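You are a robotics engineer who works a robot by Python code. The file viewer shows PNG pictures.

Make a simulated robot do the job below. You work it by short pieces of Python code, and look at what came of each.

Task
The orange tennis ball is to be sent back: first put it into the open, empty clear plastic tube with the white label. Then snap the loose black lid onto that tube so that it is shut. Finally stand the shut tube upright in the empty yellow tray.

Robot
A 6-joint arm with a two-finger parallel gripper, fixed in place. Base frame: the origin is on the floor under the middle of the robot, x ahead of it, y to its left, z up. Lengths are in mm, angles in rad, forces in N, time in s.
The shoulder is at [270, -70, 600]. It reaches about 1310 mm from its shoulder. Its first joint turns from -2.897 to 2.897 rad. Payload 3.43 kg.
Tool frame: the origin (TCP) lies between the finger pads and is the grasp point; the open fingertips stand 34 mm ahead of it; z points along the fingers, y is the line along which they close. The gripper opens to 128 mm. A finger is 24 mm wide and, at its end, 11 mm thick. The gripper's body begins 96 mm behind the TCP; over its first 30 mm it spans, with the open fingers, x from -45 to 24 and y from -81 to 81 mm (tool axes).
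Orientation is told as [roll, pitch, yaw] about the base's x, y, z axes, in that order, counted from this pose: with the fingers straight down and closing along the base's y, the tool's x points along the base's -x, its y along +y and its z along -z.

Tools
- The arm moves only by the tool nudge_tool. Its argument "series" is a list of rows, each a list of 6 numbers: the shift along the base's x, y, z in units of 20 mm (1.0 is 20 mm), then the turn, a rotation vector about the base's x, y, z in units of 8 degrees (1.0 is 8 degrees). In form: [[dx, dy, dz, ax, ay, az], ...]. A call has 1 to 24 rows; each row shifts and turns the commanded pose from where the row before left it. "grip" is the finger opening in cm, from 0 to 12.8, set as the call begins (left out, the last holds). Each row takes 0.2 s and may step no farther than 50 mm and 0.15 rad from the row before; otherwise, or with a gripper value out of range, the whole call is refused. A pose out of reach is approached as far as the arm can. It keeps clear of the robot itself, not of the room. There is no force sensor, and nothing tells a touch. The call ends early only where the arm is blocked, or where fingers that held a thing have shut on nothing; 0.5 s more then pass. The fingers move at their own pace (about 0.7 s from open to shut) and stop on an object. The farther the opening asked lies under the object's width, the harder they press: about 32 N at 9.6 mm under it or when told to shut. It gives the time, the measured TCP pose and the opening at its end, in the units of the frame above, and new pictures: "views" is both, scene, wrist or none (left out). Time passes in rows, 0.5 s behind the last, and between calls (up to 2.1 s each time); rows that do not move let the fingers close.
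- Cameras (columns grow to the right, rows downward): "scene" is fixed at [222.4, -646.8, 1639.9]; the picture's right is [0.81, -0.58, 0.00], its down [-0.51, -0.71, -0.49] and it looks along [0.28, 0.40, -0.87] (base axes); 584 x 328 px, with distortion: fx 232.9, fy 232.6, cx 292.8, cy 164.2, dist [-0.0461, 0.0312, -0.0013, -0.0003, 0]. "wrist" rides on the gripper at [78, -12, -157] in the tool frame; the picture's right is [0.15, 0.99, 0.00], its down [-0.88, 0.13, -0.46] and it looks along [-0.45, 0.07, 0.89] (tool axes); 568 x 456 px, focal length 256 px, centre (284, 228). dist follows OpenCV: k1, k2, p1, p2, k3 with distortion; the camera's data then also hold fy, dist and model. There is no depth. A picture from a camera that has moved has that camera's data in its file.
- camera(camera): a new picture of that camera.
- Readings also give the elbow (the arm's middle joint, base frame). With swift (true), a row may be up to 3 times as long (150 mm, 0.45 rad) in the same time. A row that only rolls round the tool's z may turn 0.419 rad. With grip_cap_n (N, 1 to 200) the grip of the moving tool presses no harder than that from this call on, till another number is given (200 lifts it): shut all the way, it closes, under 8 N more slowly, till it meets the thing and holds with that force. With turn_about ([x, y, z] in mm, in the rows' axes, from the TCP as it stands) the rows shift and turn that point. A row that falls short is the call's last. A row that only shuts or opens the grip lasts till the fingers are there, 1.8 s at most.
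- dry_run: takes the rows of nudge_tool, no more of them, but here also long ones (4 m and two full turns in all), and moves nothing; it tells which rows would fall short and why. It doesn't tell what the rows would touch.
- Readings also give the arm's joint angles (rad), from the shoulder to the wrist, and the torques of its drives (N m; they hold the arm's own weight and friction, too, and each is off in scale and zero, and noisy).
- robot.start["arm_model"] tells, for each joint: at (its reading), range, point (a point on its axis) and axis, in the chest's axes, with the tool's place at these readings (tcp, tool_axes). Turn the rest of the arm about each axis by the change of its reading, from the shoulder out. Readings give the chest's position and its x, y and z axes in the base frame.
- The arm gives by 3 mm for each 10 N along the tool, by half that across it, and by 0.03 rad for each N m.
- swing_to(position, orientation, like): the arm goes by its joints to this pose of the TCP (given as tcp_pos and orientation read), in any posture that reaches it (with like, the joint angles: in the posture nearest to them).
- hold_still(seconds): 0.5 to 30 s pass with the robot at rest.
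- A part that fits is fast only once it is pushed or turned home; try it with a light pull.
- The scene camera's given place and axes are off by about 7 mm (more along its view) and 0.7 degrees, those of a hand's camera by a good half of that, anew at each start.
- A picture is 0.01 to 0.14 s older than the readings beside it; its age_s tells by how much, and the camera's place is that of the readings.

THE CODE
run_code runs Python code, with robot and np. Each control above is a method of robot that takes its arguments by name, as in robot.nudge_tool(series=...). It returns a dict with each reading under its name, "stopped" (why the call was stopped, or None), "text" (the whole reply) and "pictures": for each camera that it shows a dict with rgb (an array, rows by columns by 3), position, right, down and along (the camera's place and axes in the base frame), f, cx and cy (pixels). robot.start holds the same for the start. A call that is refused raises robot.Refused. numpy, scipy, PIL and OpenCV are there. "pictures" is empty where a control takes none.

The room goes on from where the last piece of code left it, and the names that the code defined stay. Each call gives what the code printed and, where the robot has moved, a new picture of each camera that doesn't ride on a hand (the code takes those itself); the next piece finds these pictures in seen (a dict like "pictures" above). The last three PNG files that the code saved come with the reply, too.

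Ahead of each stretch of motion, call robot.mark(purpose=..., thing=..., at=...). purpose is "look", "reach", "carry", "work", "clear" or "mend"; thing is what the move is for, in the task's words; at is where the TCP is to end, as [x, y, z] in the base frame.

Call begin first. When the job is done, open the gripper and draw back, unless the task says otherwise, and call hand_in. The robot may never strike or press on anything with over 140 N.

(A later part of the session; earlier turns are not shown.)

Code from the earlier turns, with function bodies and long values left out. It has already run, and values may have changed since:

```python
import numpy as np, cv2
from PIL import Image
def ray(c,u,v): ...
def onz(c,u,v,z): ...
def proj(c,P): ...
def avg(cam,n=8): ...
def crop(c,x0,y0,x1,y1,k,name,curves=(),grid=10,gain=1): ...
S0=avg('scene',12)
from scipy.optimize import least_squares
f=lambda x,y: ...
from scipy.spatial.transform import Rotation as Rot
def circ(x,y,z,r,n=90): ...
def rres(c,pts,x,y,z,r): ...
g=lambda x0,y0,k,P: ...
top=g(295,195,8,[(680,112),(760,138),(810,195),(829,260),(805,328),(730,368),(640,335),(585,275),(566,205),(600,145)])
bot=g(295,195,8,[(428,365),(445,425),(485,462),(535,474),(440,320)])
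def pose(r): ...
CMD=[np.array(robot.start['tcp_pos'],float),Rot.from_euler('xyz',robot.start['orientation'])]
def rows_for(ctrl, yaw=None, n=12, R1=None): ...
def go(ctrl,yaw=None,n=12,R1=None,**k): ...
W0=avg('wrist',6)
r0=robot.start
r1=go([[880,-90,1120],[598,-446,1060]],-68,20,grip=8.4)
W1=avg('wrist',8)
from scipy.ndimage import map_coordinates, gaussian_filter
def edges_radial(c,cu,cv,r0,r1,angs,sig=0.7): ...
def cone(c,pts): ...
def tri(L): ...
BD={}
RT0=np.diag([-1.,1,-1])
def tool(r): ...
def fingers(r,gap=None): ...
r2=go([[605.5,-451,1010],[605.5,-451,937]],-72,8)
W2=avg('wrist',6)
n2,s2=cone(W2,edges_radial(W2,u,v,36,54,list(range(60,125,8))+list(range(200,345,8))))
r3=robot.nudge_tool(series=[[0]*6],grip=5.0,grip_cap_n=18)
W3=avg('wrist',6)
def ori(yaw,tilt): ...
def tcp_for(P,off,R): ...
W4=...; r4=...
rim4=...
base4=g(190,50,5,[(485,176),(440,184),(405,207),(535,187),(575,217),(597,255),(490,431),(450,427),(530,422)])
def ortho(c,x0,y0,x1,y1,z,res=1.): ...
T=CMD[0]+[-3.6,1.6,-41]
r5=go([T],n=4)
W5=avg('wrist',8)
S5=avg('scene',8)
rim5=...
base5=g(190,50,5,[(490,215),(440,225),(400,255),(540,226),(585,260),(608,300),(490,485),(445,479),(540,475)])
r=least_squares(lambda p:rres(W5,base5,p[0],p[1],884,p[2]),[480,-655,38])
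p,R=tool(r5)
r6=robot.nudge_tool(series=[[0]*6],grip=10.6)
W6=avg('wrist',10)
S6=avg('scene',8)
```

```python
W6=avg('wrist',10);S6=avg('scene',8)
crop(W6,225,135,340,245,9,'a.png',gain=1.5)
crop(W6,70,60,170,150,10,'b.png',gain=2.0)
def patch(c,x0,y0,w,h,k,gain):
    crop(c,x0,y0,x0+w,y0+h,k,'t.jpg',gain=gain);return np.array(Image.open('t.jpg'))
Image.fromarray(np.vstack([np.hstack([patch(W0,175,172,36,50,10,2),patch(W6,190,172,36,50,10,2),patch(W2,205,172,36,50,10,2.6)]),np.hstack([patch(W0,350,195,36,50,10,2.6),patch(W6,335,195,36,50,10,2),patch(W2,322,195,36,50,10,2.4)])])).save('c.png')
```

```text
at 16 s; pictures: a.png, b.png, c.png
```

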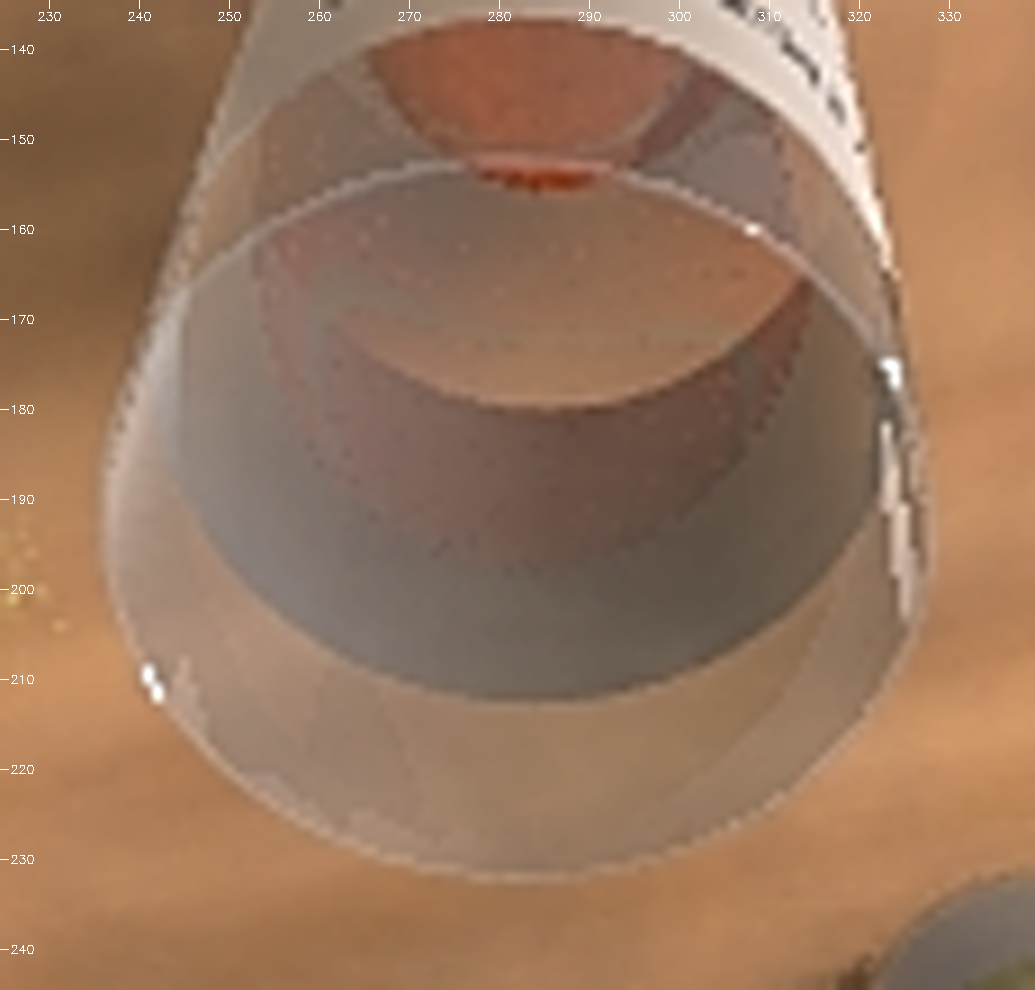

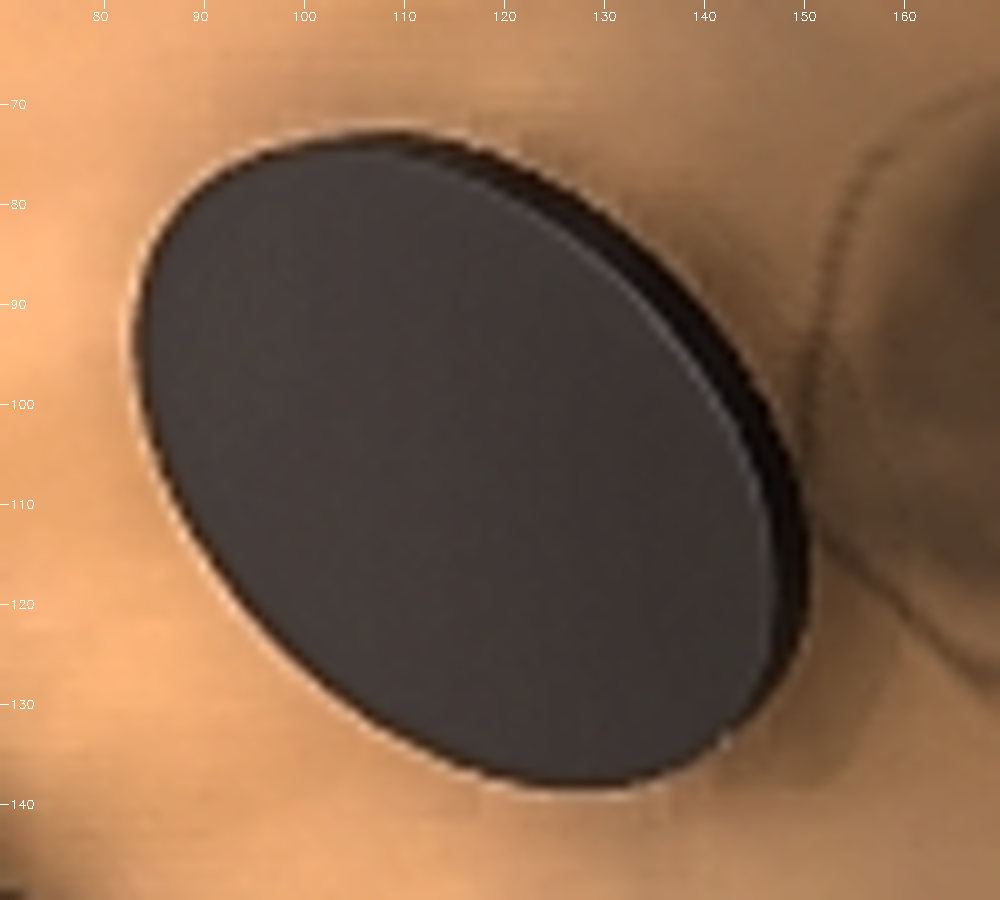

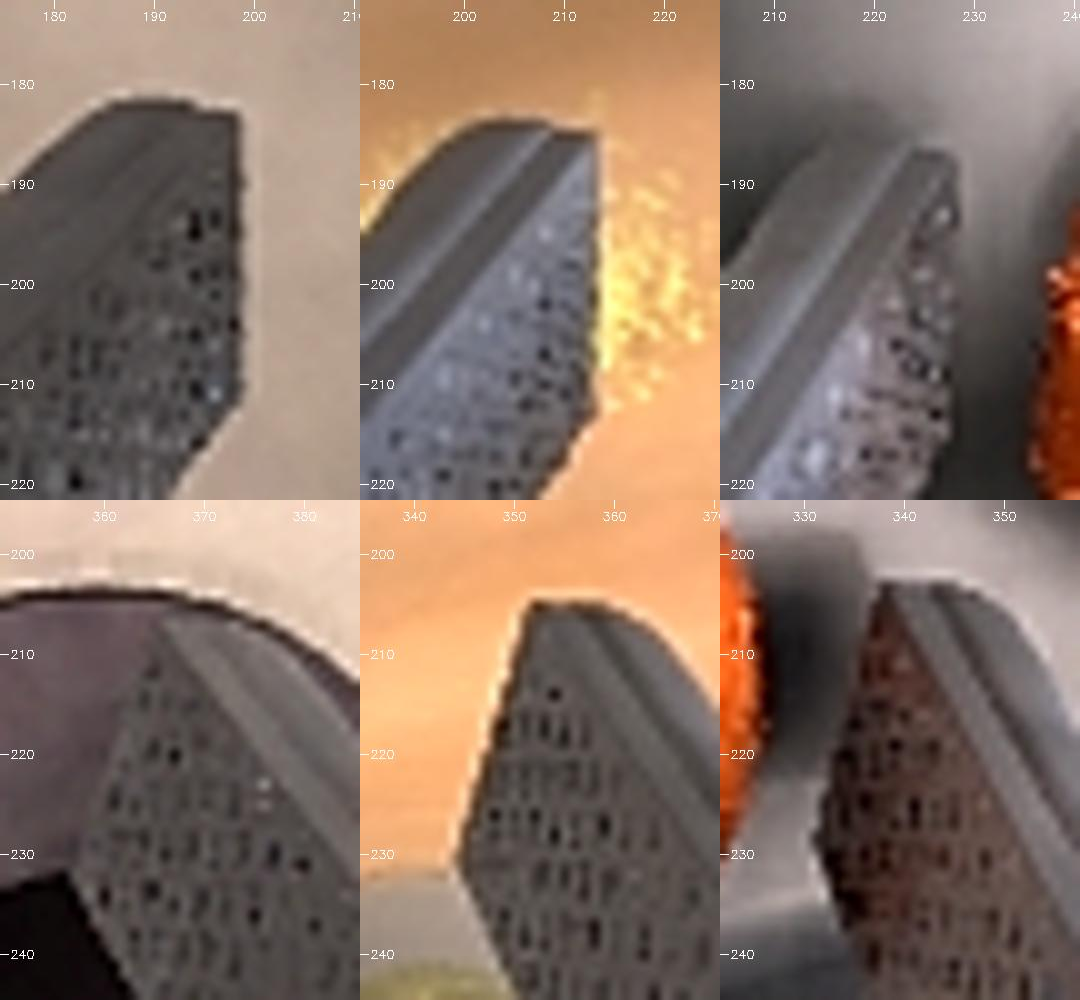

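```python
FC={127.9:[(198.7,182.7),(199.0,211.0),(365.3,206.5),(356.6,232.2)],106.:[(213.4,184.6),(213.2,212.7),(351.4,204.5),(344,230.6)],83.8:[(228.2,186.7),(227.3,214.5),(337.3,202.5),(330.8,229)]}
prs=[(W0,r0),(W1,r1),(W2,r2),(W3,r3),(W4,r4),(W5,r5),(W6,r6)]
cs=[tool(r)[1].T@(W['position']-tool(r)[0]) for W,r in prs];print(np.round(cs,1));c0=np.mean(cs,0)
M0=Rot.from_matrix([tool(r)[1].T@np.c_[W['right'],W['down'],W['along']] for W,r in prs]).mean().as_matrix()
def mk(pos,M,like):
    c=dict(like);c.update(position=pos,right=M[:,0],down=M[:,1],along=M[:,2]);return c
def camtool(e): return c0+e[:3],Rot.from_rotvec(e[3:6]/1000).as_matrix()@M0
def toolavg(W,r):
    p,R=tool(r);R2=Rot.from_matrix(np.c_[W['right'],W['down'],W['along']]@M0.T).as_matrix()
    Rm=Rot.from_matrix([R,R2]).mean().as_matrix()
    return (p+W['position']-Rm@c0)/2,Rm
def wcam(W,r,e,d=np.zeros(6)):
    p,R=toolavg(W,r);R=Rot.from_rotvec(d[3:]/1000).as_matrix()@R;c,M=camtool(e);return mk(p+d[:3]+R@c,R@M,W)
def scam(S,e): return mk(S['position']+e[:3],Rot.from_rotvec(e[3:6]/1000).as_matrix()@np.c_[S['right'],S['down'],S['along']],S)
def fres(e,w,go_,zt):
    c=mk(*camtool(e),W0);o=[]
    for gp,px in FC.items():
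        h=gp/2+go_;o+=list((proj(c,[[w,-h,zt],[-w,-h,zt],[w,h,zt],[-w,h,zt]])-px).ravel()/.4)
    return o
rim6=g(225,135,9,[(102,520),(112,585),(140,668),(195,745),(270,812),(370,859),(500,883),(620,876),(720,843),(810,780),(880,695),(922,610),(934,530),(922,430),(870,330),(790,248),(690,190),(600,162),(510,153),(420,159),(330,187),(250,232),(185,290)])
lidtop6=g(70,60,10,[(132,340),(145,430),(190,535),(260,630),(350,710),(460,770),(570,792),(670,778),(150,255),(200,185),(480,185),(580,245),(670,335),(740,445),(775,570)])
lidbot6=g(70,60,10,[(390,130),(500,150),(600,203),(700,303),(770,415),(808,520),(806,610)])
lidS=g(295,195,8,[(107,985),(120,915),(165,863),(220,848),(285,868),(335,920),(360,1000),(352,1055),(120,1050)])
rim4o=rim4[:3]+rim4[9:]
def allres(x,pr=False):
    e,es=x[:6],x[6:12];w,go_,zt=x[12:15];zT,tx,ty,tz,tr,lx,ly,lh,lr=x[15:24];st=np.r_[x[24:26],zT];bR,bz=x[26:28];bp=x[28:38].reshape(5,2);D=x[38:].reshape(-1,6)
    o=fres(e,w,go_,zt)+list(e/[2.5,2.5,2.5,4.5,4.5,4.5])+list(es/[5,5,7,8,8,8])+[(zt-33.3)/.7,(w-11.5)/1,go_/2,(bR-33)/.5,(bz-zT-bR-3)/1.5]+list((D/[.6,.6,.6,1.5,1.5,1.5]).ravel())
    c1,c2,c4,c6=[wcam(W,r,e,d) for (W,r),d in zip([prs[1],prs[2],prs[4],prs[6]],D)];s=scam(S0,es)
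    A=lambda v,sg:list(np.ravel(v)/sg)
    o+=A(rres(c4,rim4o,tx,ty,tz,tr),.8)+A(rres(c4,base4,tx,ty,zT,tr),1.2)+A(rres(c6,rim6,tx,ty,tz,tr),.6)+A(rres(s,top,tx,ty,tz,tr),1.5)+A(rres(s,bot,tx,ty,zT,tr),2)
    o+=A(rres(c6,np.array(base5)-[.6,0],tx,ty,zT,tr),1.2)
    o+=A(rres(c6,lidtop6,lx,ly,zT+lh,lr),1)+A(rres(c6,lidbot6,lx,ly,zT,lr),1)+A(rres(s,lidS,lx,ly,zT+lh,lr),1.5)
    o+=A(proj(c1,st)-[26.3,243.3],.7)+A(proj(c4,st)-[176.8,118.5],.7)+A(proj(s,st)-[342.6,301.8],.7)
    for (k,(nw,sw,ns,ss)),b in zip(BD.items(),bp):
        X=np.r_[b,bz]
        o+=A(proj(c1,X)-proj(W1,W1['position']+nw),.7)+A(proj(s,X)-proj(S0,S0['position']+ns),.4)+[(np.linalg.norm(X-c1['position'])*sw-bR)/.4]
    X=np.r_[bp[0],bz];o+=A(proj(c2,X)-proj(W2,W2['position']+n2),.7)+[(np.linalg.norm(X-c2['position'])*s2-bR)/.4]
    return o
x0=np.r_[np.zeros(12),11.5,1,33.3,884,478,-659,1093,38,252,-750,12,43,322,-750,33,919,605,-453,461,-446,526,-368,668,-382,597,-304,np.zeros(24)]
sol=least_squares(allres,x0);x=sol.x;sd=np.sqrt(np.diag(np.linalg.inv(sol.jac.T@sol.jac)))
np.set_printoptions(suppress=True,linewidth=150)
print(np.sqrt(np.mean(sol.fun**2)));print(x[:28].round(1));print(sd[:28].round(1));print(x[38:].reshape(-1,6).round(1))
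E,ES=x[:6].copy(),x[6:12].copy()
print(toolavg(W6,r6)[0],CMD[0])
c=wcam(W4,r4,E);Image.fromarray(ortho(c,0,-1150,1000,-300,884,1.)).save('a.png')
```

```text
[[  76.5  -12.  -158.5]
 [  77.3  -11.5 -158.6]
 [  78.1  -12.2 -156.9]
 [  78.1  -12.2 -156.9]
 [  77.6  -12.2 -157.6]
 [  78.8  -10.8 -158.5]
 [  78.7  -11.6 -157.8]]
0.4722925444148853
[  -0.6    2.     2.9   -0.4    5.6   -2.7    4.6   -2.2    0.3    1.2    3.1  -10.2   11.7    0.7   33.1  880.1  480.4 -658.5 1092.1   38.5  254.3
 -749.4   12.3   42.7  323.8 -749.3   33.   916.5]
[0.8 0.5 1.5 2.2 2.5 1.7 2.8 2.7 2.6 3.5 3.8 2.6 0.1 0.4 0.7 2.8 0.6 1.3 2.1 0.3 1.3 1.8 1.1 0.4 1.3 2.  0.2 2.5]
[[ 0.  -0.   0.3 -0.4  0.3  0.1]
 [-0.1  0.1 -0.1  0.   0.  -0. ]
 [-0.   0.4 -0.3 -0.2 -0.2  0.2]
 [ 0.  -0.5  0.1  1.2  0.  -0.1]]
[ 479.64761227 -653.21707728 1138.91870852] [ 478.05078684 -653.24754886 1135.54109962]
at 16 s; pictures: a.png
```

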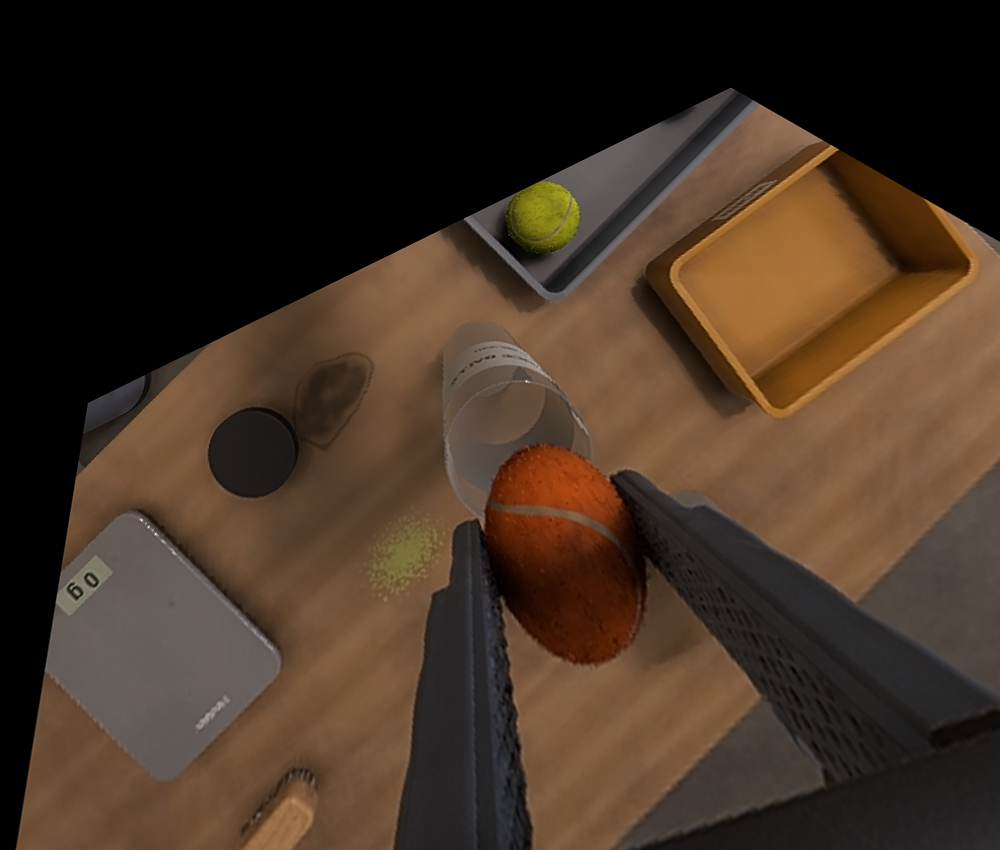

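```python
OFF=np.array([1.2,0,3.2])
Rl=ori(-72,8)
T=np.array([253.0,-745.4,950])-OFF
ctrl=[[370,-696,1175],[245,-748,1195],T]
rows,_,_=rows_for(ctrl,R1=Rl,n=14)
print(np.linalg.norm(np.array(rows)[:,:3],axis=1).max()*20)
print((CMD[0]+np.cumsum(np.array(rows)[:,:3]*20,0)).round())
d=robot.dry_run(series=rows)['text'];print(d)
if d.startswith('every'):
    robot.mark(purpose='reach',thing='loose black lid',at=[253,-745.4,918])
    r7=go(ctrl,R1=Rl,n=14)
    W7=avg('wrist',8);S7=avg('scene',8)
    c=wcam(W7,r7,E)
    crop(W7,0,0,568,456,2,'w.png',[proj(c,circ(254.3,-749.4,892.4,42.7)),proj(c,circ(480.4,-658.5,880,38.5))],grid=50,gain=1.2)
    crop(W7,215,125,435,265,5,'a.png',gain=1.6)
```

```text
42.48518419597752
[[ 473. -655. 1137.]
 [ 458. -661. 1142.]
 [ 436. -670. 1149.]
 [ 407. -682. 1156.]
 [ 372. -696. 1159.]
 [ 335. -711. 1154.]
 [ 300. -725. 1134.]
 [ 275. -735. 1101.]
 [ 262. -741. 1063.]
 [ 255. -744. 1026.]
 [ 252. -745.  994.]
 [ 252. -745.  969.]
 [ 252. -745.  953.]
 [ 252. -745.  947.]]
every row is in reach
time: 19.2
tcp_pos: [252.6, -744.6, 949.1]
orientation: [-0.005, -0.145, -1.253]
finger_gap: 106.0
joint angles: [1.616, 0.187, 0.0, 1.379, 0.051, 1.436, -0.367]
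joint torques: [-1.79, -33.64, 3.12, -13.28, -0.16, -0.15, 0.04]
elbow: [265.2, -220.8, 1153.3]
joints allow a turn about the tool's z of: [3.316, -2.618]
chest position: [270.0, -1.7, 599.3]
chest axes: [[1.0, 0.0, -0.0011], [0.0, 1.0, 0.0024], [0.0011, -0.0024, 1.0]]
stopped None cmd [ 251.8 -745.4  946.8]
at 19 s; pictures: scene, w.png, a.png
```

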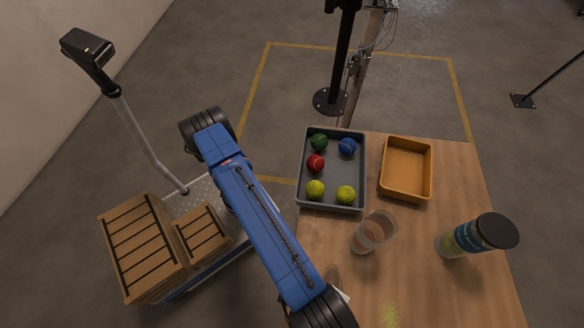

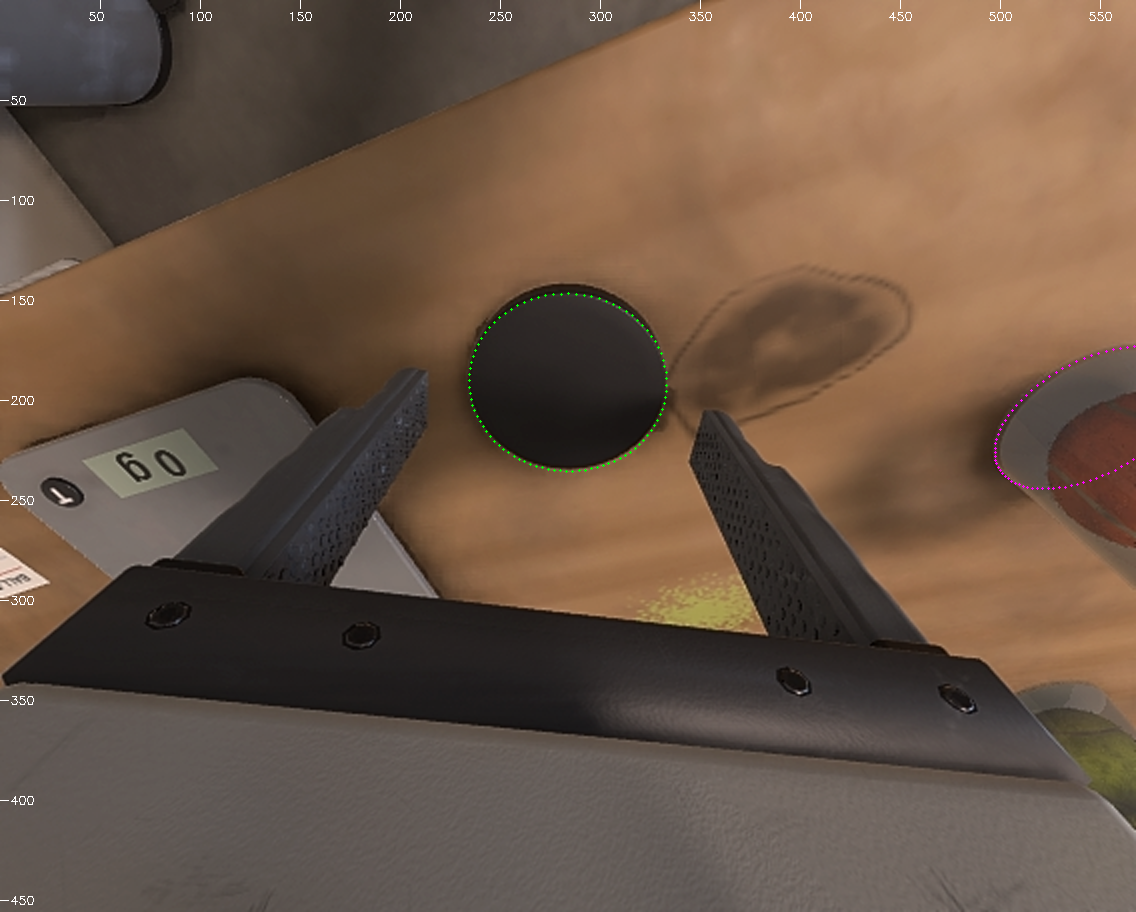

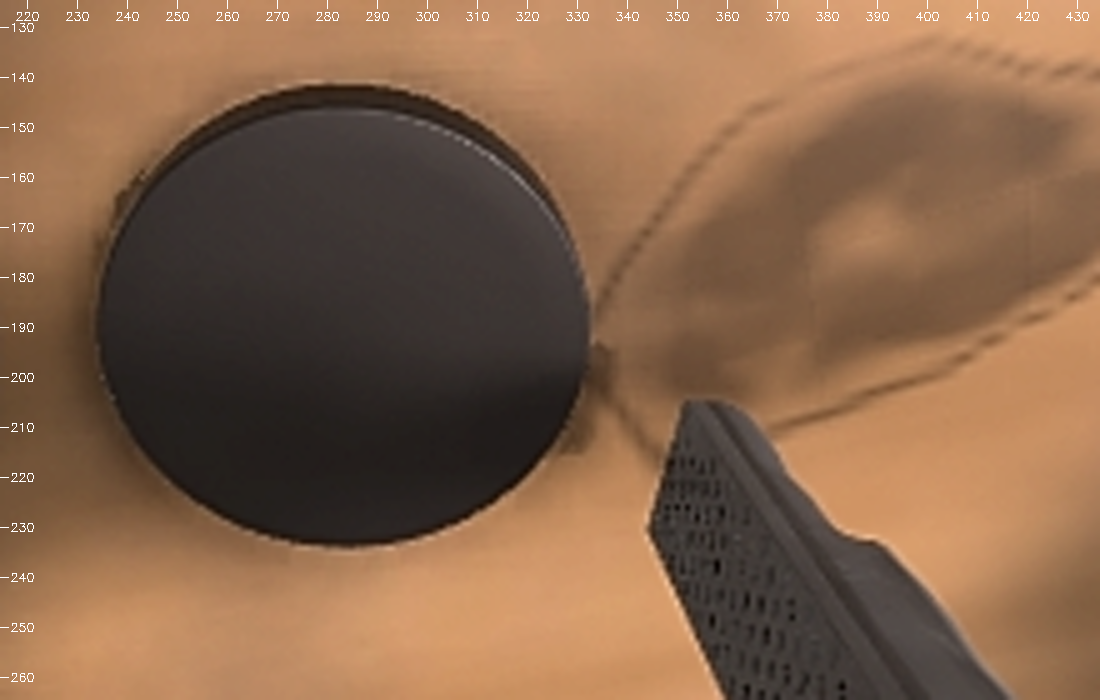

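```python
lidtop7=edges_radial(W7,283.4,190,39,54,range(-10,195,10),.6)
lidbot7=edges_radial(W7,283.4,186,42.5,52,range(235,310,8),.6)
base7=[(530.5,183),(550,174.5),(512,197),(501,212),(497.8,225)]
def allres2(x):
    o=allres(x[:-6]);d=x[-6:];c=wcam(W7,r7,x[:6],d);zT,tx,ty,tz,tr,lx,ly,lh,lr=x[15:24]
    return o+list(d/[.6,.6,.6,1.5,1.5,1.5])+list(np.array(rres(c,lidtop7,lx,ly,zT+lh,lr))/.6)+list(np.array(rres(c,lidbot7,lx,ly,zT,lr))/.6)+list(np.array(rres(c,base7,tx,ty,zT,tr))/1.5)
sol=least_squares(allres2,np.r_[x,np.zeros(6)]);x2=sol.x;sd=np.sqrt(np.diag(np.linalg.inv(sol.jac.T@sol.jac)))
print(np.sqrt(np.mean(sol.fun**2)));print(x2[:28].round(1));print(sd[:28].round(1));print(x2[38:].reshape(-1,6).round(1))
E,ES=x2[:6].copy(),x2[6:12].copy()
p,R=toolavg(W7,r7);print(p,Rot.from_matrix(R@RT0).as_euler('xyz'))
```

```text
0.6362635931769094
[  -0.6    1.9    2.8   -1.     5.5   -2.3    4.6   -1.8    0.3    1.1    3.1  -10.7   11.7    0.8   33.1  880.2  480.3 -658.2 1092.2   38.5  254.2
 -749.3   11.3   42.8  323.9 -749.    33.   916.6]
[0.7 0.4 1.4 1.6 2.3 1.5 2.7 2.6 2.2 3.4 3.6 2.3 0.1 0.4 0.7 1.7 0.6 0.9 1.7 0.2 0.6 1.  0.8 0.3 1.  1.4 0.2 1.9]
[[-0.  -0.   0.3 -0.4  0.3  0.1]
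 [-0.   0.1 -0.1  0.   0.  -0. ]
 [-0.1  0.5 -0.3 -0.1 -0.   0.2]
 [-0.  -0.3 -0.   1.4 -0.1 -0.2]
 [ 0.1 -0.2  0.1 -0.2 -0.4 -0.3]]
[ 251.86118688 -744.37929571  948.82185228] [-0.00366346 -0.14416615 -1.25294219]
at 19 s; pictures: none, as the robot has not moved
```

```python
T=CMD[0]+[1.0,-0.8,-30.8]
robot.mark(purpose='reach',thing='loose black lid',at=[252.9,-745.3,918])
r8=go([T],n=4)
W8=avg('wrist',6)
r9=robot.nudge_tool(series=[[0]*6],grip=7.2,grip_cap_n=32);print(r9['text'])
W9=avg('wrist',8)
crop(W8,200,145,370,285,6,'a.png',[proj(wcam(W8,r8,E),circ(254.2,-749.3,891.5,42.8,40))],gain=1.6)
crop(W9,200,145,370,285,6,'b.png',[proj(wcam(W9,r9,E),circ(254.2,-749.3,891.5,42.8,40))],gain=1.6)
```

```text
time: 20.5
tcp_pos: [253.1, -744.8, 918.2]
orientation: [-0.005, -0.145, -1.253]
finger_gap: 106.0
joint angles: [1.616, 0.185, 0.0, 1.445, 0.051, 1.374, -0.368]
joint torques: [-1.48, -33.45, 3.18, -13.05, -0.04, -0.18, -0.02]
elbow: [263.8, -221.0, 1152.5]
joints allow a turn about the tool's z of: [3.316, -2.618]
chest position: [270.0, -1.7, 599.3]
chest axes: [[1.0, 0.0, -0.0011], [0.0, 1.0, 0.0024], [0.0011, -0.0024, 1.0]]
stopped None cmd [ 252.8 -746.2  916. ]
time: 21.2
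tcp_pos: [253.3, -745.3, 918.4]
orientation: [0.0, -0.141, -1.253]
finger_gap: 84.8
joint angles: [1.616, 0.187, 0.0, 1.442, 0.051, 1.379, -0.368]
joint torques: [-1.65, -33.46, 3.0, -12.89, -0.16, -0.2, 0.03]
elbow: [262.5, -217.9, 1151.6]
joints allow a turn about the tool's z of: [3.316, -2.618]
chest position: [270.0, -1.7, 599.3]
chest axes: [[1.0, 0.0, -0.0011], [0.0, 1.0, 0.0024], [0.0011, -0.0024, 1.0]]
at 21 s; pictures: scene, a.png, b.png
```

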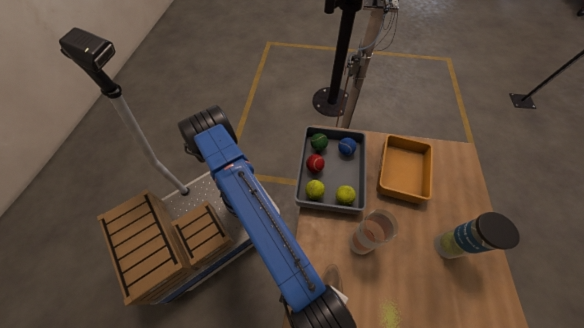

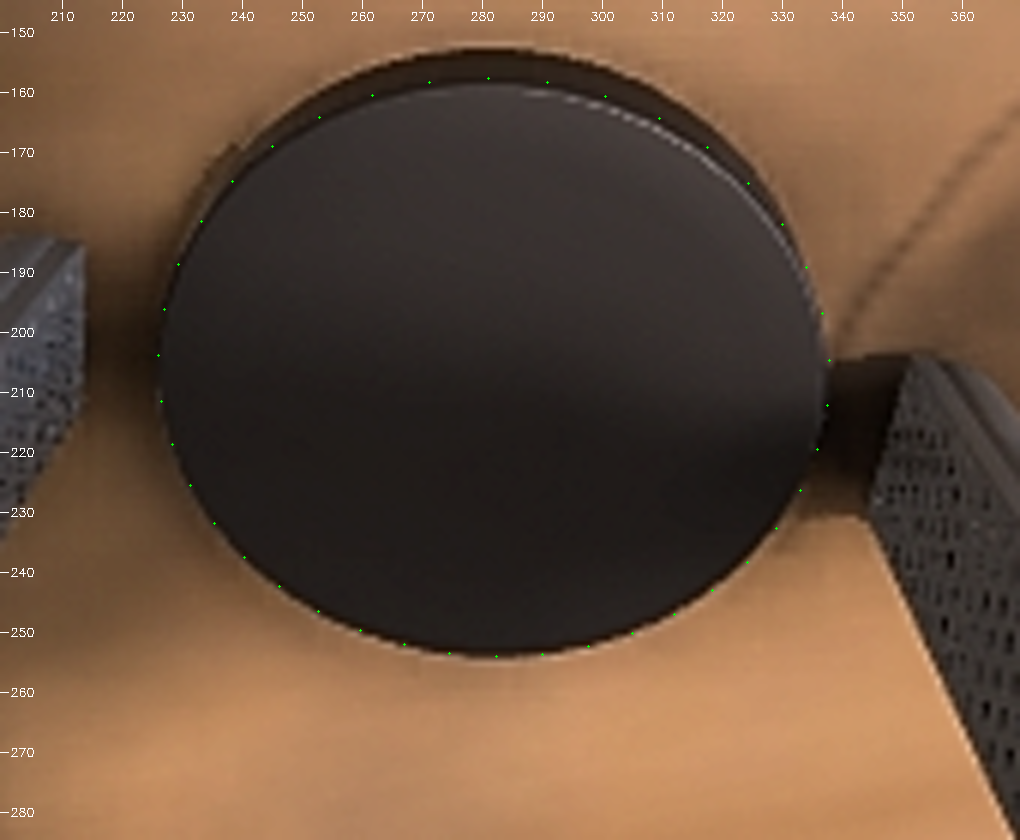

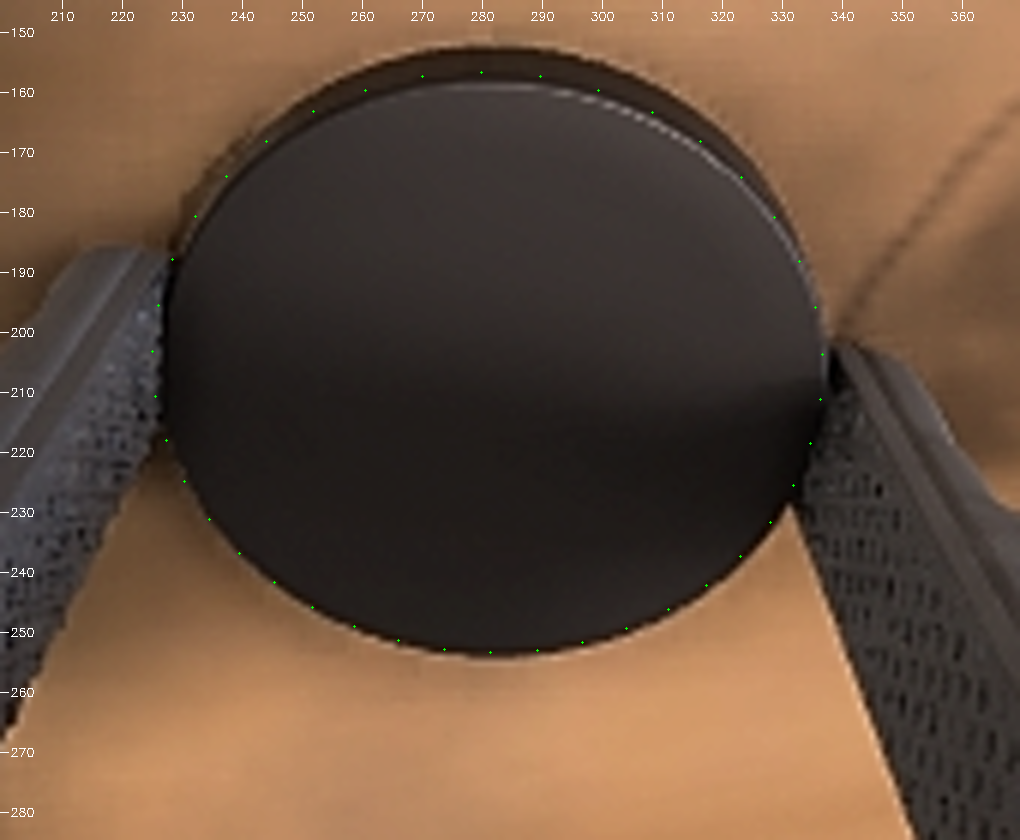

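```python
T=np.array([477.9,-654.2,1145.2])
ctrl=[[251,-747,1175],[270,-738,1200],T]
rows,_,_=rows_for(ctrl,R1=Rl,n=15)
print(np.linalg.norm(np.array(rows)[:,:3],axis=1).max()*20)
X=CMD[0]+np.cumsum(np.array(rows)[:,:3]*20,0);print(np.c_[X,np.hypot(X[:,0]-T[0],X[:,1]-T[1])].round())
d=robot.dry_run(series=rows)['text'];print(d)
near=np.hypot(X[:,0]-T[0],X[:,1]-T[1])<125
if d.startswith('every') and X[near,2].min()>1143:
    robot.mark(purpose='carry',thing='loose black lid',at=[479,-654,1130])
    r10=go(ctrl,R1=Rl,n=15)
    W10=avg('wrist',8);S10=avg('scene',8)
    c=wcam(W10,r10,E)
    crop(W10,195,55,375,265,5,'a.png',[proj(c,circ(480.3,-658.2,1092.2,38.5,40)),proj(c,circ(480.3,-658.2,880.2,38.5,30))],gain=1.5)
    crop(S10,320,150,450,280,8,'s.png',gain=1.4)
```

```text
44.66856075299024
[[ 253. -746.  922.  243.]
 [ 253. -746.  938.  243.]
 [ 253. -746.  963.  243.]
 [ 253. -746.  996.  243.]
 [ 255. -745. 1034.  241.]
 [ 259. -744. 1075.  237.]
 [ 269. -739. 1118.  226.]
 [ 293. -729. 1154.  199.]
 [ 332. -713. 1168.  157.]
 [ 371. -697. 1168.  115.]
 [ 406. -683. 1162.   78.]
 [ 435. -671. 1156.   46.]
 [ 458. -662. 1150.   21.]
 [ 473. -656. 1147.    6.]
 [ 478. -654. 1145.    0.]]
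every row is in reach
time: 24.6
tcp_pos: [477.9, -654.9, 1147.9]
orientation: [-0.001, -0.141, -1.253]
finger_gap: 84.8
joint angles: [1.227, 0.204, 0.0, 0.929, -0.005, 1.866, 0.024]
joint torques: [-1.35, -32.0, 3.21, -10.95, -0.17, -0.12, -0.05]
elbow: [327.2, -221.1, 1152.3]
joints allow a turn about the tool's z of: [2.967, -2.967]
chest position: [270.2, -1.6, 599.2]
chest axes: [[1.0, 0.0, -0.0013], [0.0, 1.0, 0.0022], [0.0013, -0.0022, 1.0]]
stopped None cmd [ 477.9 -654.2 1145.2]
at 25 s; pictures: scene, a.png, s.png
```

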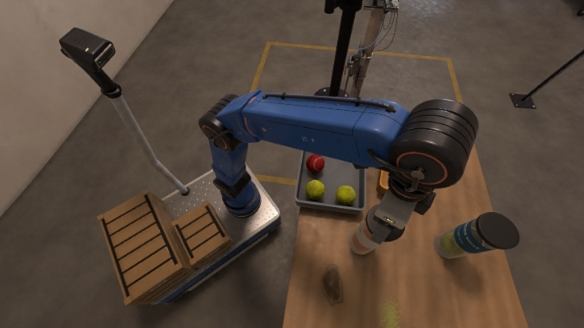

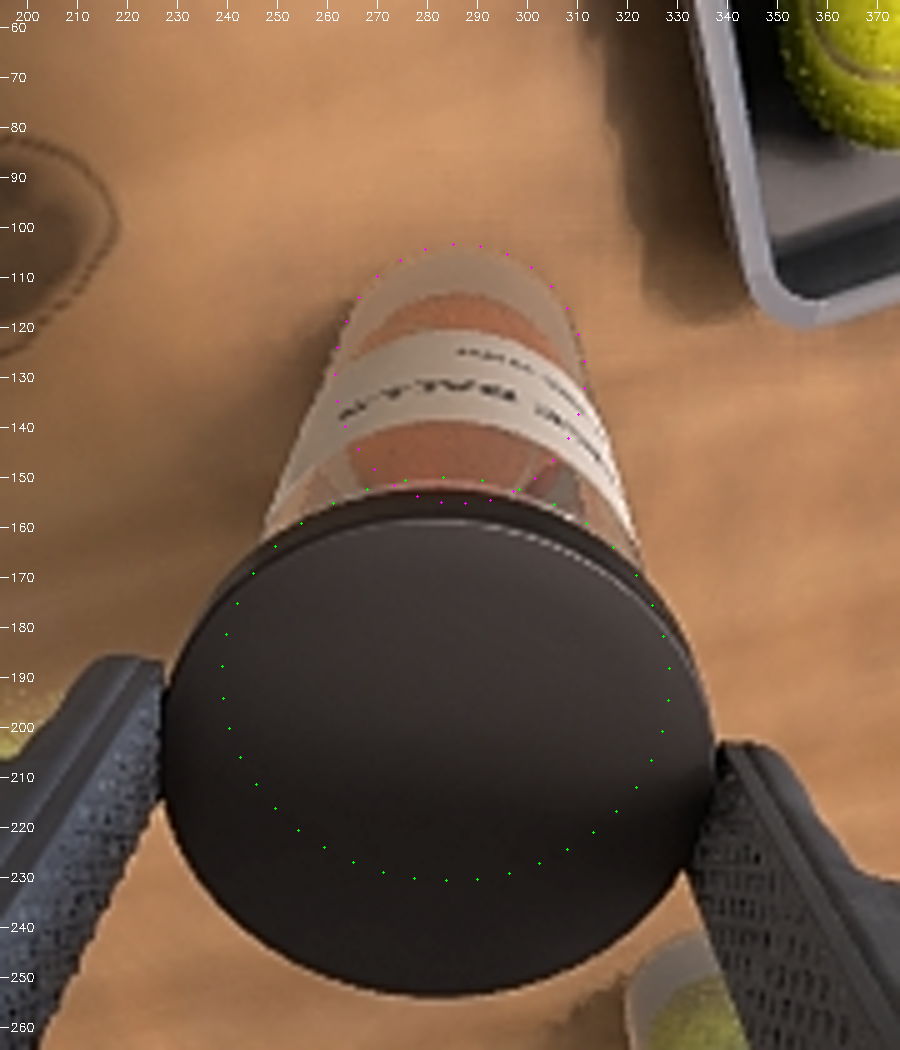

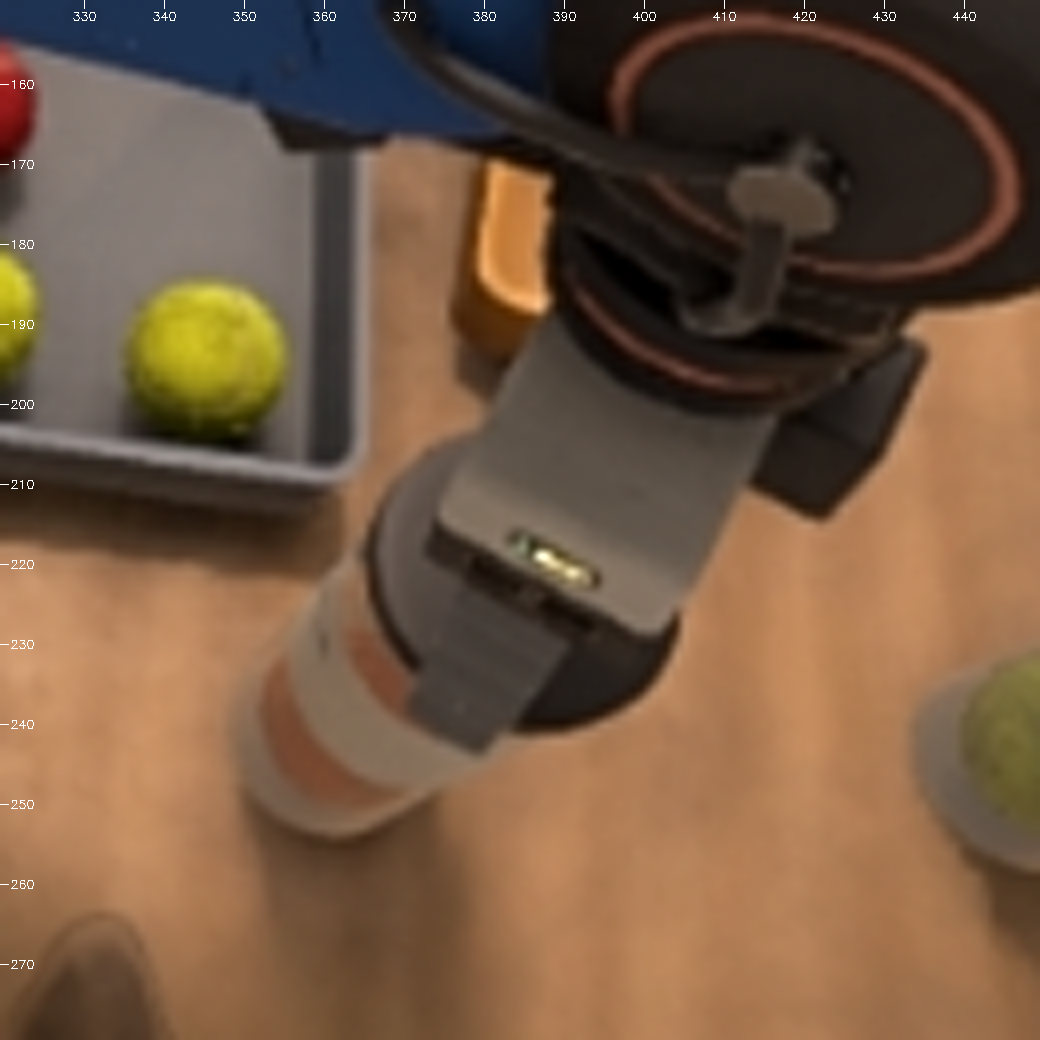

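```python
def snap(W,c,x,y,z,r,angs,w=3.,sig=.6,mode='grad'):
    # edge points near a predicted horizontal circle; angle 0 = the side toward the robot
    im=np.stack([gaussian_filter(W['rgb'][...,i].astype(float),sig) for i in range(3)],-1);out=[]
    for a in np.radians(np.array(list(angs))+108.):
        rr=r+np.linspace(-w,w,61);uv=proj(c,np.c_[x+rr*np.cos(a),y+rr*np.sin(a),z+0*rr])
        p=np.stack([map_coordinates(im[...,i],[uv[:,1],uv[:,0]],order=3) for i in range(3)],1)
        out.append(uv[np.linalg.norm(np.gradient(p,axis=0),axis=1).argmax()])
    return np.array(out)
c6=wcam(W6,r6,E,x2[38:].reshape(-1,6)[3]);tx,ty,tz,tr=x2[16:20]
lab=g(225,135,9,[(520,18),(400,33),(640,34),(280,105),(780,120),(540,703),(400,683),(660,686),(260,600),(800,600)])
r=least_squares(lambda p:rres(c6,lab,tx,ty,p[0],p[1]),[1040,38]);print(r.x);zl=r.x[0]
near=range(-56,57,7)
a6=snap(W6,c6,tx,ty,zl,tr,near);f6=snap(W6,c6,tx,ty,zl,tr,range(130,231,10))
r=least_squares(lambda p:rres(c6,np.r_[a6,f6],p[0],p[1],zl,p[2]),[tx,ty,38]);print('label6 all',r.x)
r=least_squares(lambda p:rres(c6,a6,p[0],p[1],zl,tr),[tx,ty]);print('label6 near',r.x,np.abs(r.fun).max());l6=r.x
r=least_squares(lambda p:rres(c6,rim6,p[0],p[1],tz,p[2]),[tx,ty,38]);print('rim6',r.x);rm=r.x[:2]
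c10=wcam(W10,r10,E)
a10=snap(W10,c10,tx,ty,zl,tr,near)
r=least_squares(lambda p:rres(c10,a10,p[0],p[1],zl,tr),[tx,ty]);print('label10 near',r.x,np.abs(r.fun).max());rim10=rm+r.x-l6;print('rim in 10',rim10)
def lidfit(W,r,z0):
    c=wcam(W,r,E);p,R=toolavg(W,r);q=p+[1.2,-4,z0]
    t=snap(W,c,q[0],q[1],q[2]+11.3,42.8,range(115,246,10),4);b=snap(W,c,q[0],q[1],q[2],43.5,range(-50,51,10),2.5)
    s=least_squares(lambda v:rres(c,t,v[0],v[1],v[2]+11.3,42.8)+rres(c,b,v[0],v[1],v[2],42.8),q);print('lid',s.x,'rel tcp',s.x-p,np.abs(s.fun).max())
    s=least_squares(lambda v:rres(c,t,v[0],v[1],q[2]+11.3,42.8)+rres(c,b,v[0],v[1],q[2],42.8),q[:2]);print(' fixed z',s.x,q[2]);return s.x
lidfit(W9,r9,-38.2);L=lidfit(W10,r10,-38.2);print('shift',rim10-L)
```

```text
[1060.17316207   38.71818251]
label6 all [ 480.48177506 -657.84668712   38.90905461]
label6 near [ 480.52689836 -657.35218   ] 2.6461522664371273
rim6 [ 480.34982678 -658.15472178   38.5426687 ]
label10 near [ 479.8369881  -658.52005115] 2.3969581628394323
rim in 10 [ 479.65991652 -659.32259293]
lid [ 254.9951354  -749.46427962  880.65034235] rel tcp [  1.15143278  -3.77058519 -38.16417402] 0.3326973474436983
 fixed z [ 255.0039259 -749.4845668] 880.614516372439
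lid [ 479.49063634 -658.85457808 1109.63515044] rel tcp [  1.15736596  -3.87730511 -38.23062836] 0.4226357111381347
 fixed z [ 479.48309871 -658.83723599] 1109.665778802221
shift [ 0.1768178  -0.48535694]
at 25 s; pictures: none, as the robot has not moved
```

```python
T=CMD[0]+[0.4,-0.1,-25]
robot.mark(purpose='carry',thing='loose black lid',at=[479,-655,1123])
r11=go([T],n=5)
W11=avg('wrist',8);S11=avg('scene',8)
def report(W,r,S):
    c=wcam(W,r,E);a=snap(W,c,tx,ty,zl,tr,near)
    s=least_squares(lambda p:rres(c,a,p[0],p[1],zl,tr),[tx,ty],loss='soft_l1',f_scale=.3);print('label',s.x)
    lidfit(W,r,-38.2);print('tcp',toolavg(W,r)[0],'minus cmd',toolavg(W,r)[0]-CMD[0])
    crop(W,195,55,375,265,5,'a.png',[proj(c,circ(tx,ty,880.2,38.5,30))],gain=1.5)
    crop(S,320,150,450,280,8,'s.png',gain=1.4)
report(W11,r11,S11)
```

```text
time: 26.0
tcp_pos: [478.3, -653.8, 1123.9]
orientation: [0.0, -0.141, -1.253]
finger_gap: 84.8
joint angles: [1.227, 0.175, 0.0, 1.025, -0.003, 1.799, 0.026]
joint torques: [-0.99, -31.79, 3.29, -10.92, -0.2, -0.29, -0.04]
elbow: [316.5, -205.3, 1153.8]
joints allow a turn about the tool's z of: [2.967, -2.967]
chest position: [270.2, -1.6, 599.2]
chest axes: [[1.0, 0.0, -0.0013], [0.0, 1.0, 0.0022], [0.0013, -0.0022, 1.0]]
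stopped None cmd [ 478.3 -654.3 1120.2]
label [ 481.33820963 -658.26826638]
lid [ 480.09451555 -656.97885555 1086.42725411] rel tcp [  0.88435688  -2.74695313 -36.96586459] 2.29663538472262
 fixed z [ 480.3961189  -657.67803551] 1085.1931187024206
tcp [ 479.21015867 -654.23190242 1123.3931187 ] minus cmd [0.91015867 0.06809758 3.1931187 ]
at 26 s; pictures: scene, a.png, s.png
```

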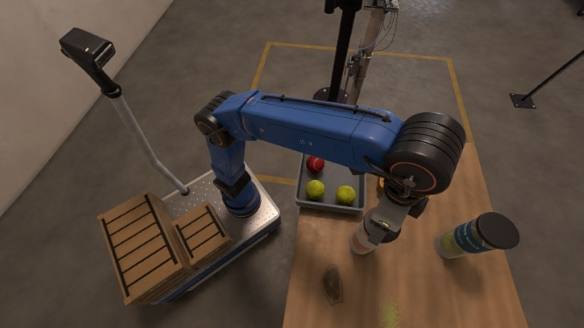

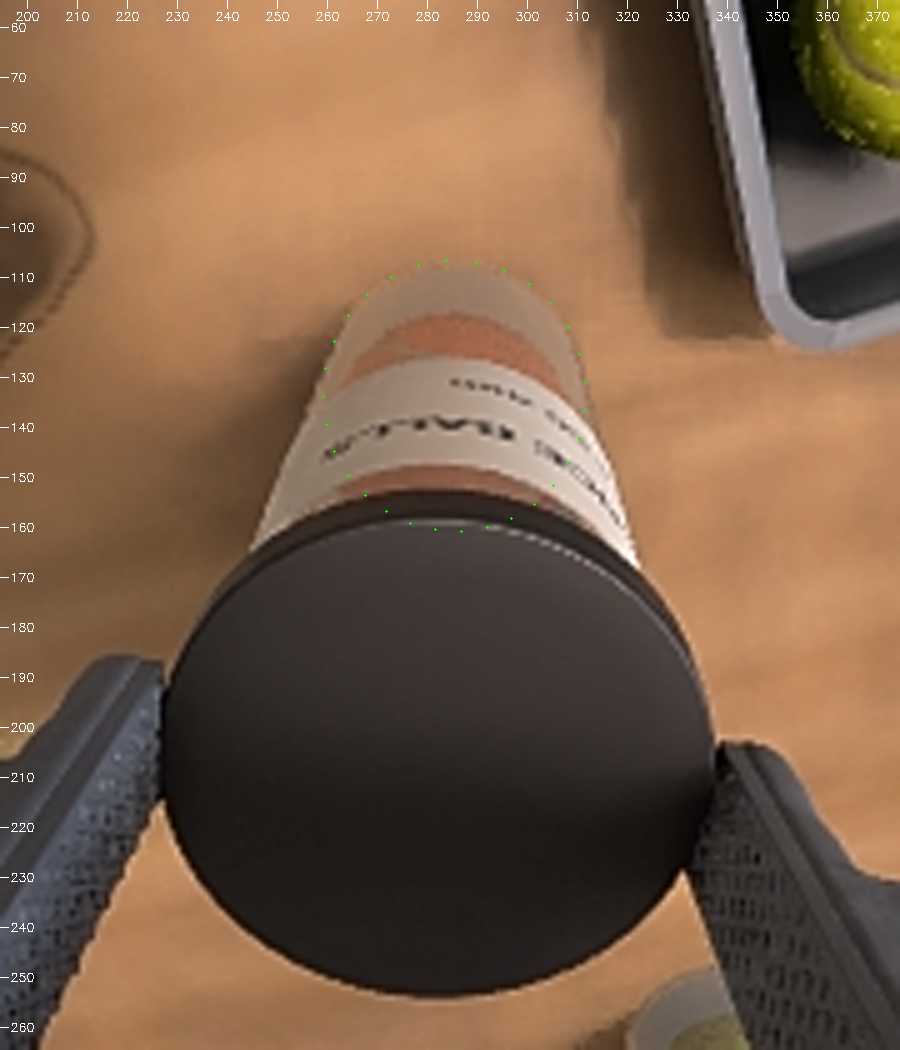

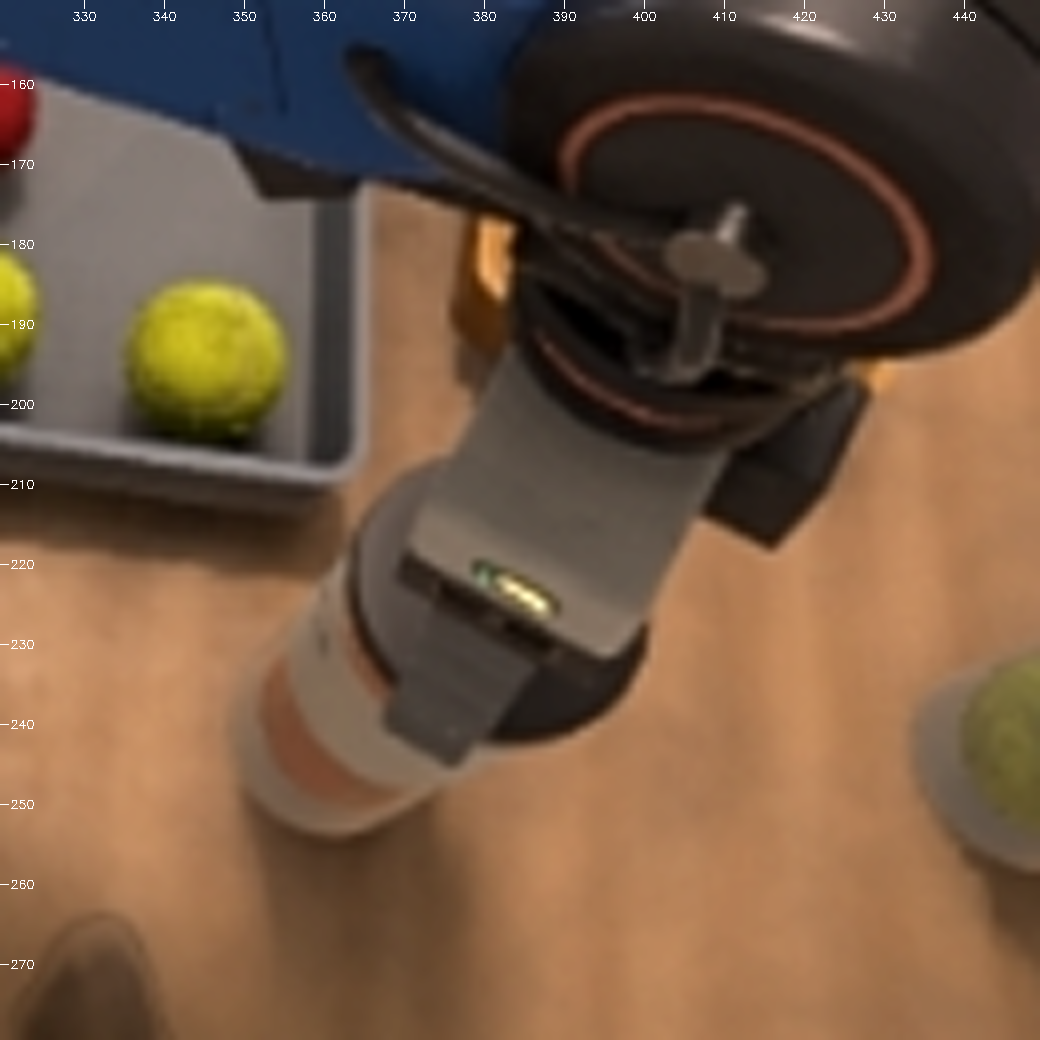

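```python
T=CMD[0]+[0,0,-13]
robot.mark(purpose='work',thing='loose black lid',at=[479,-654,1119])
r12=go([T],n=5)
W12=avg('wrist',8);S12=avg('scene',8)
report(W12,r12,S12)
print('force',(r12['joint torques'][1]-r11['joint torques'][1])/.625)
```

```text
time: 27.2
tcp_pos: [478.9, -652.1, 1122.0]
orientation: [0.002, -0.153, -1.256]
finger_gap: 84.8
joint angles: [1.227, 0.164, 0.0, 1.044, -0.002, 1.778, 0.026]
joint torques: [-1.48, -13.56, 3.22, 2.32, -0.25, 1.88, -0.05]
elbow: [315.7, -198.6, 1158.1]
joints allow a turn about the tool's z of: [2.967, -2.967]
chest position: [269.9, -1.1, 599.4]
chest axes: [[1.0, 0.0, -0.0008], [0.0, 1.0, 0.0012], [0.0008, -0.0012, 1.0]]
stopped None cmd [ 478.3 -654.3 1107.2]
label [ 482.46955487 -657.98077435]
lid [ 479.76435946 -656.06827023 1084.68796972] rel tcp [  1.08841798  -3.43004596 -37.12482017] 2.723911747378736
 fixed z [ 480.03310907 -656.69387883] 1083.6127898890413
tcp [ 478.67594148 -652.63822426 1121.81278989] minus cmd [ 0.37594148  1.66177574 14.61278989]
force 29.167999999999996
at 27 s; pictures: scene, a.png, s.png
```

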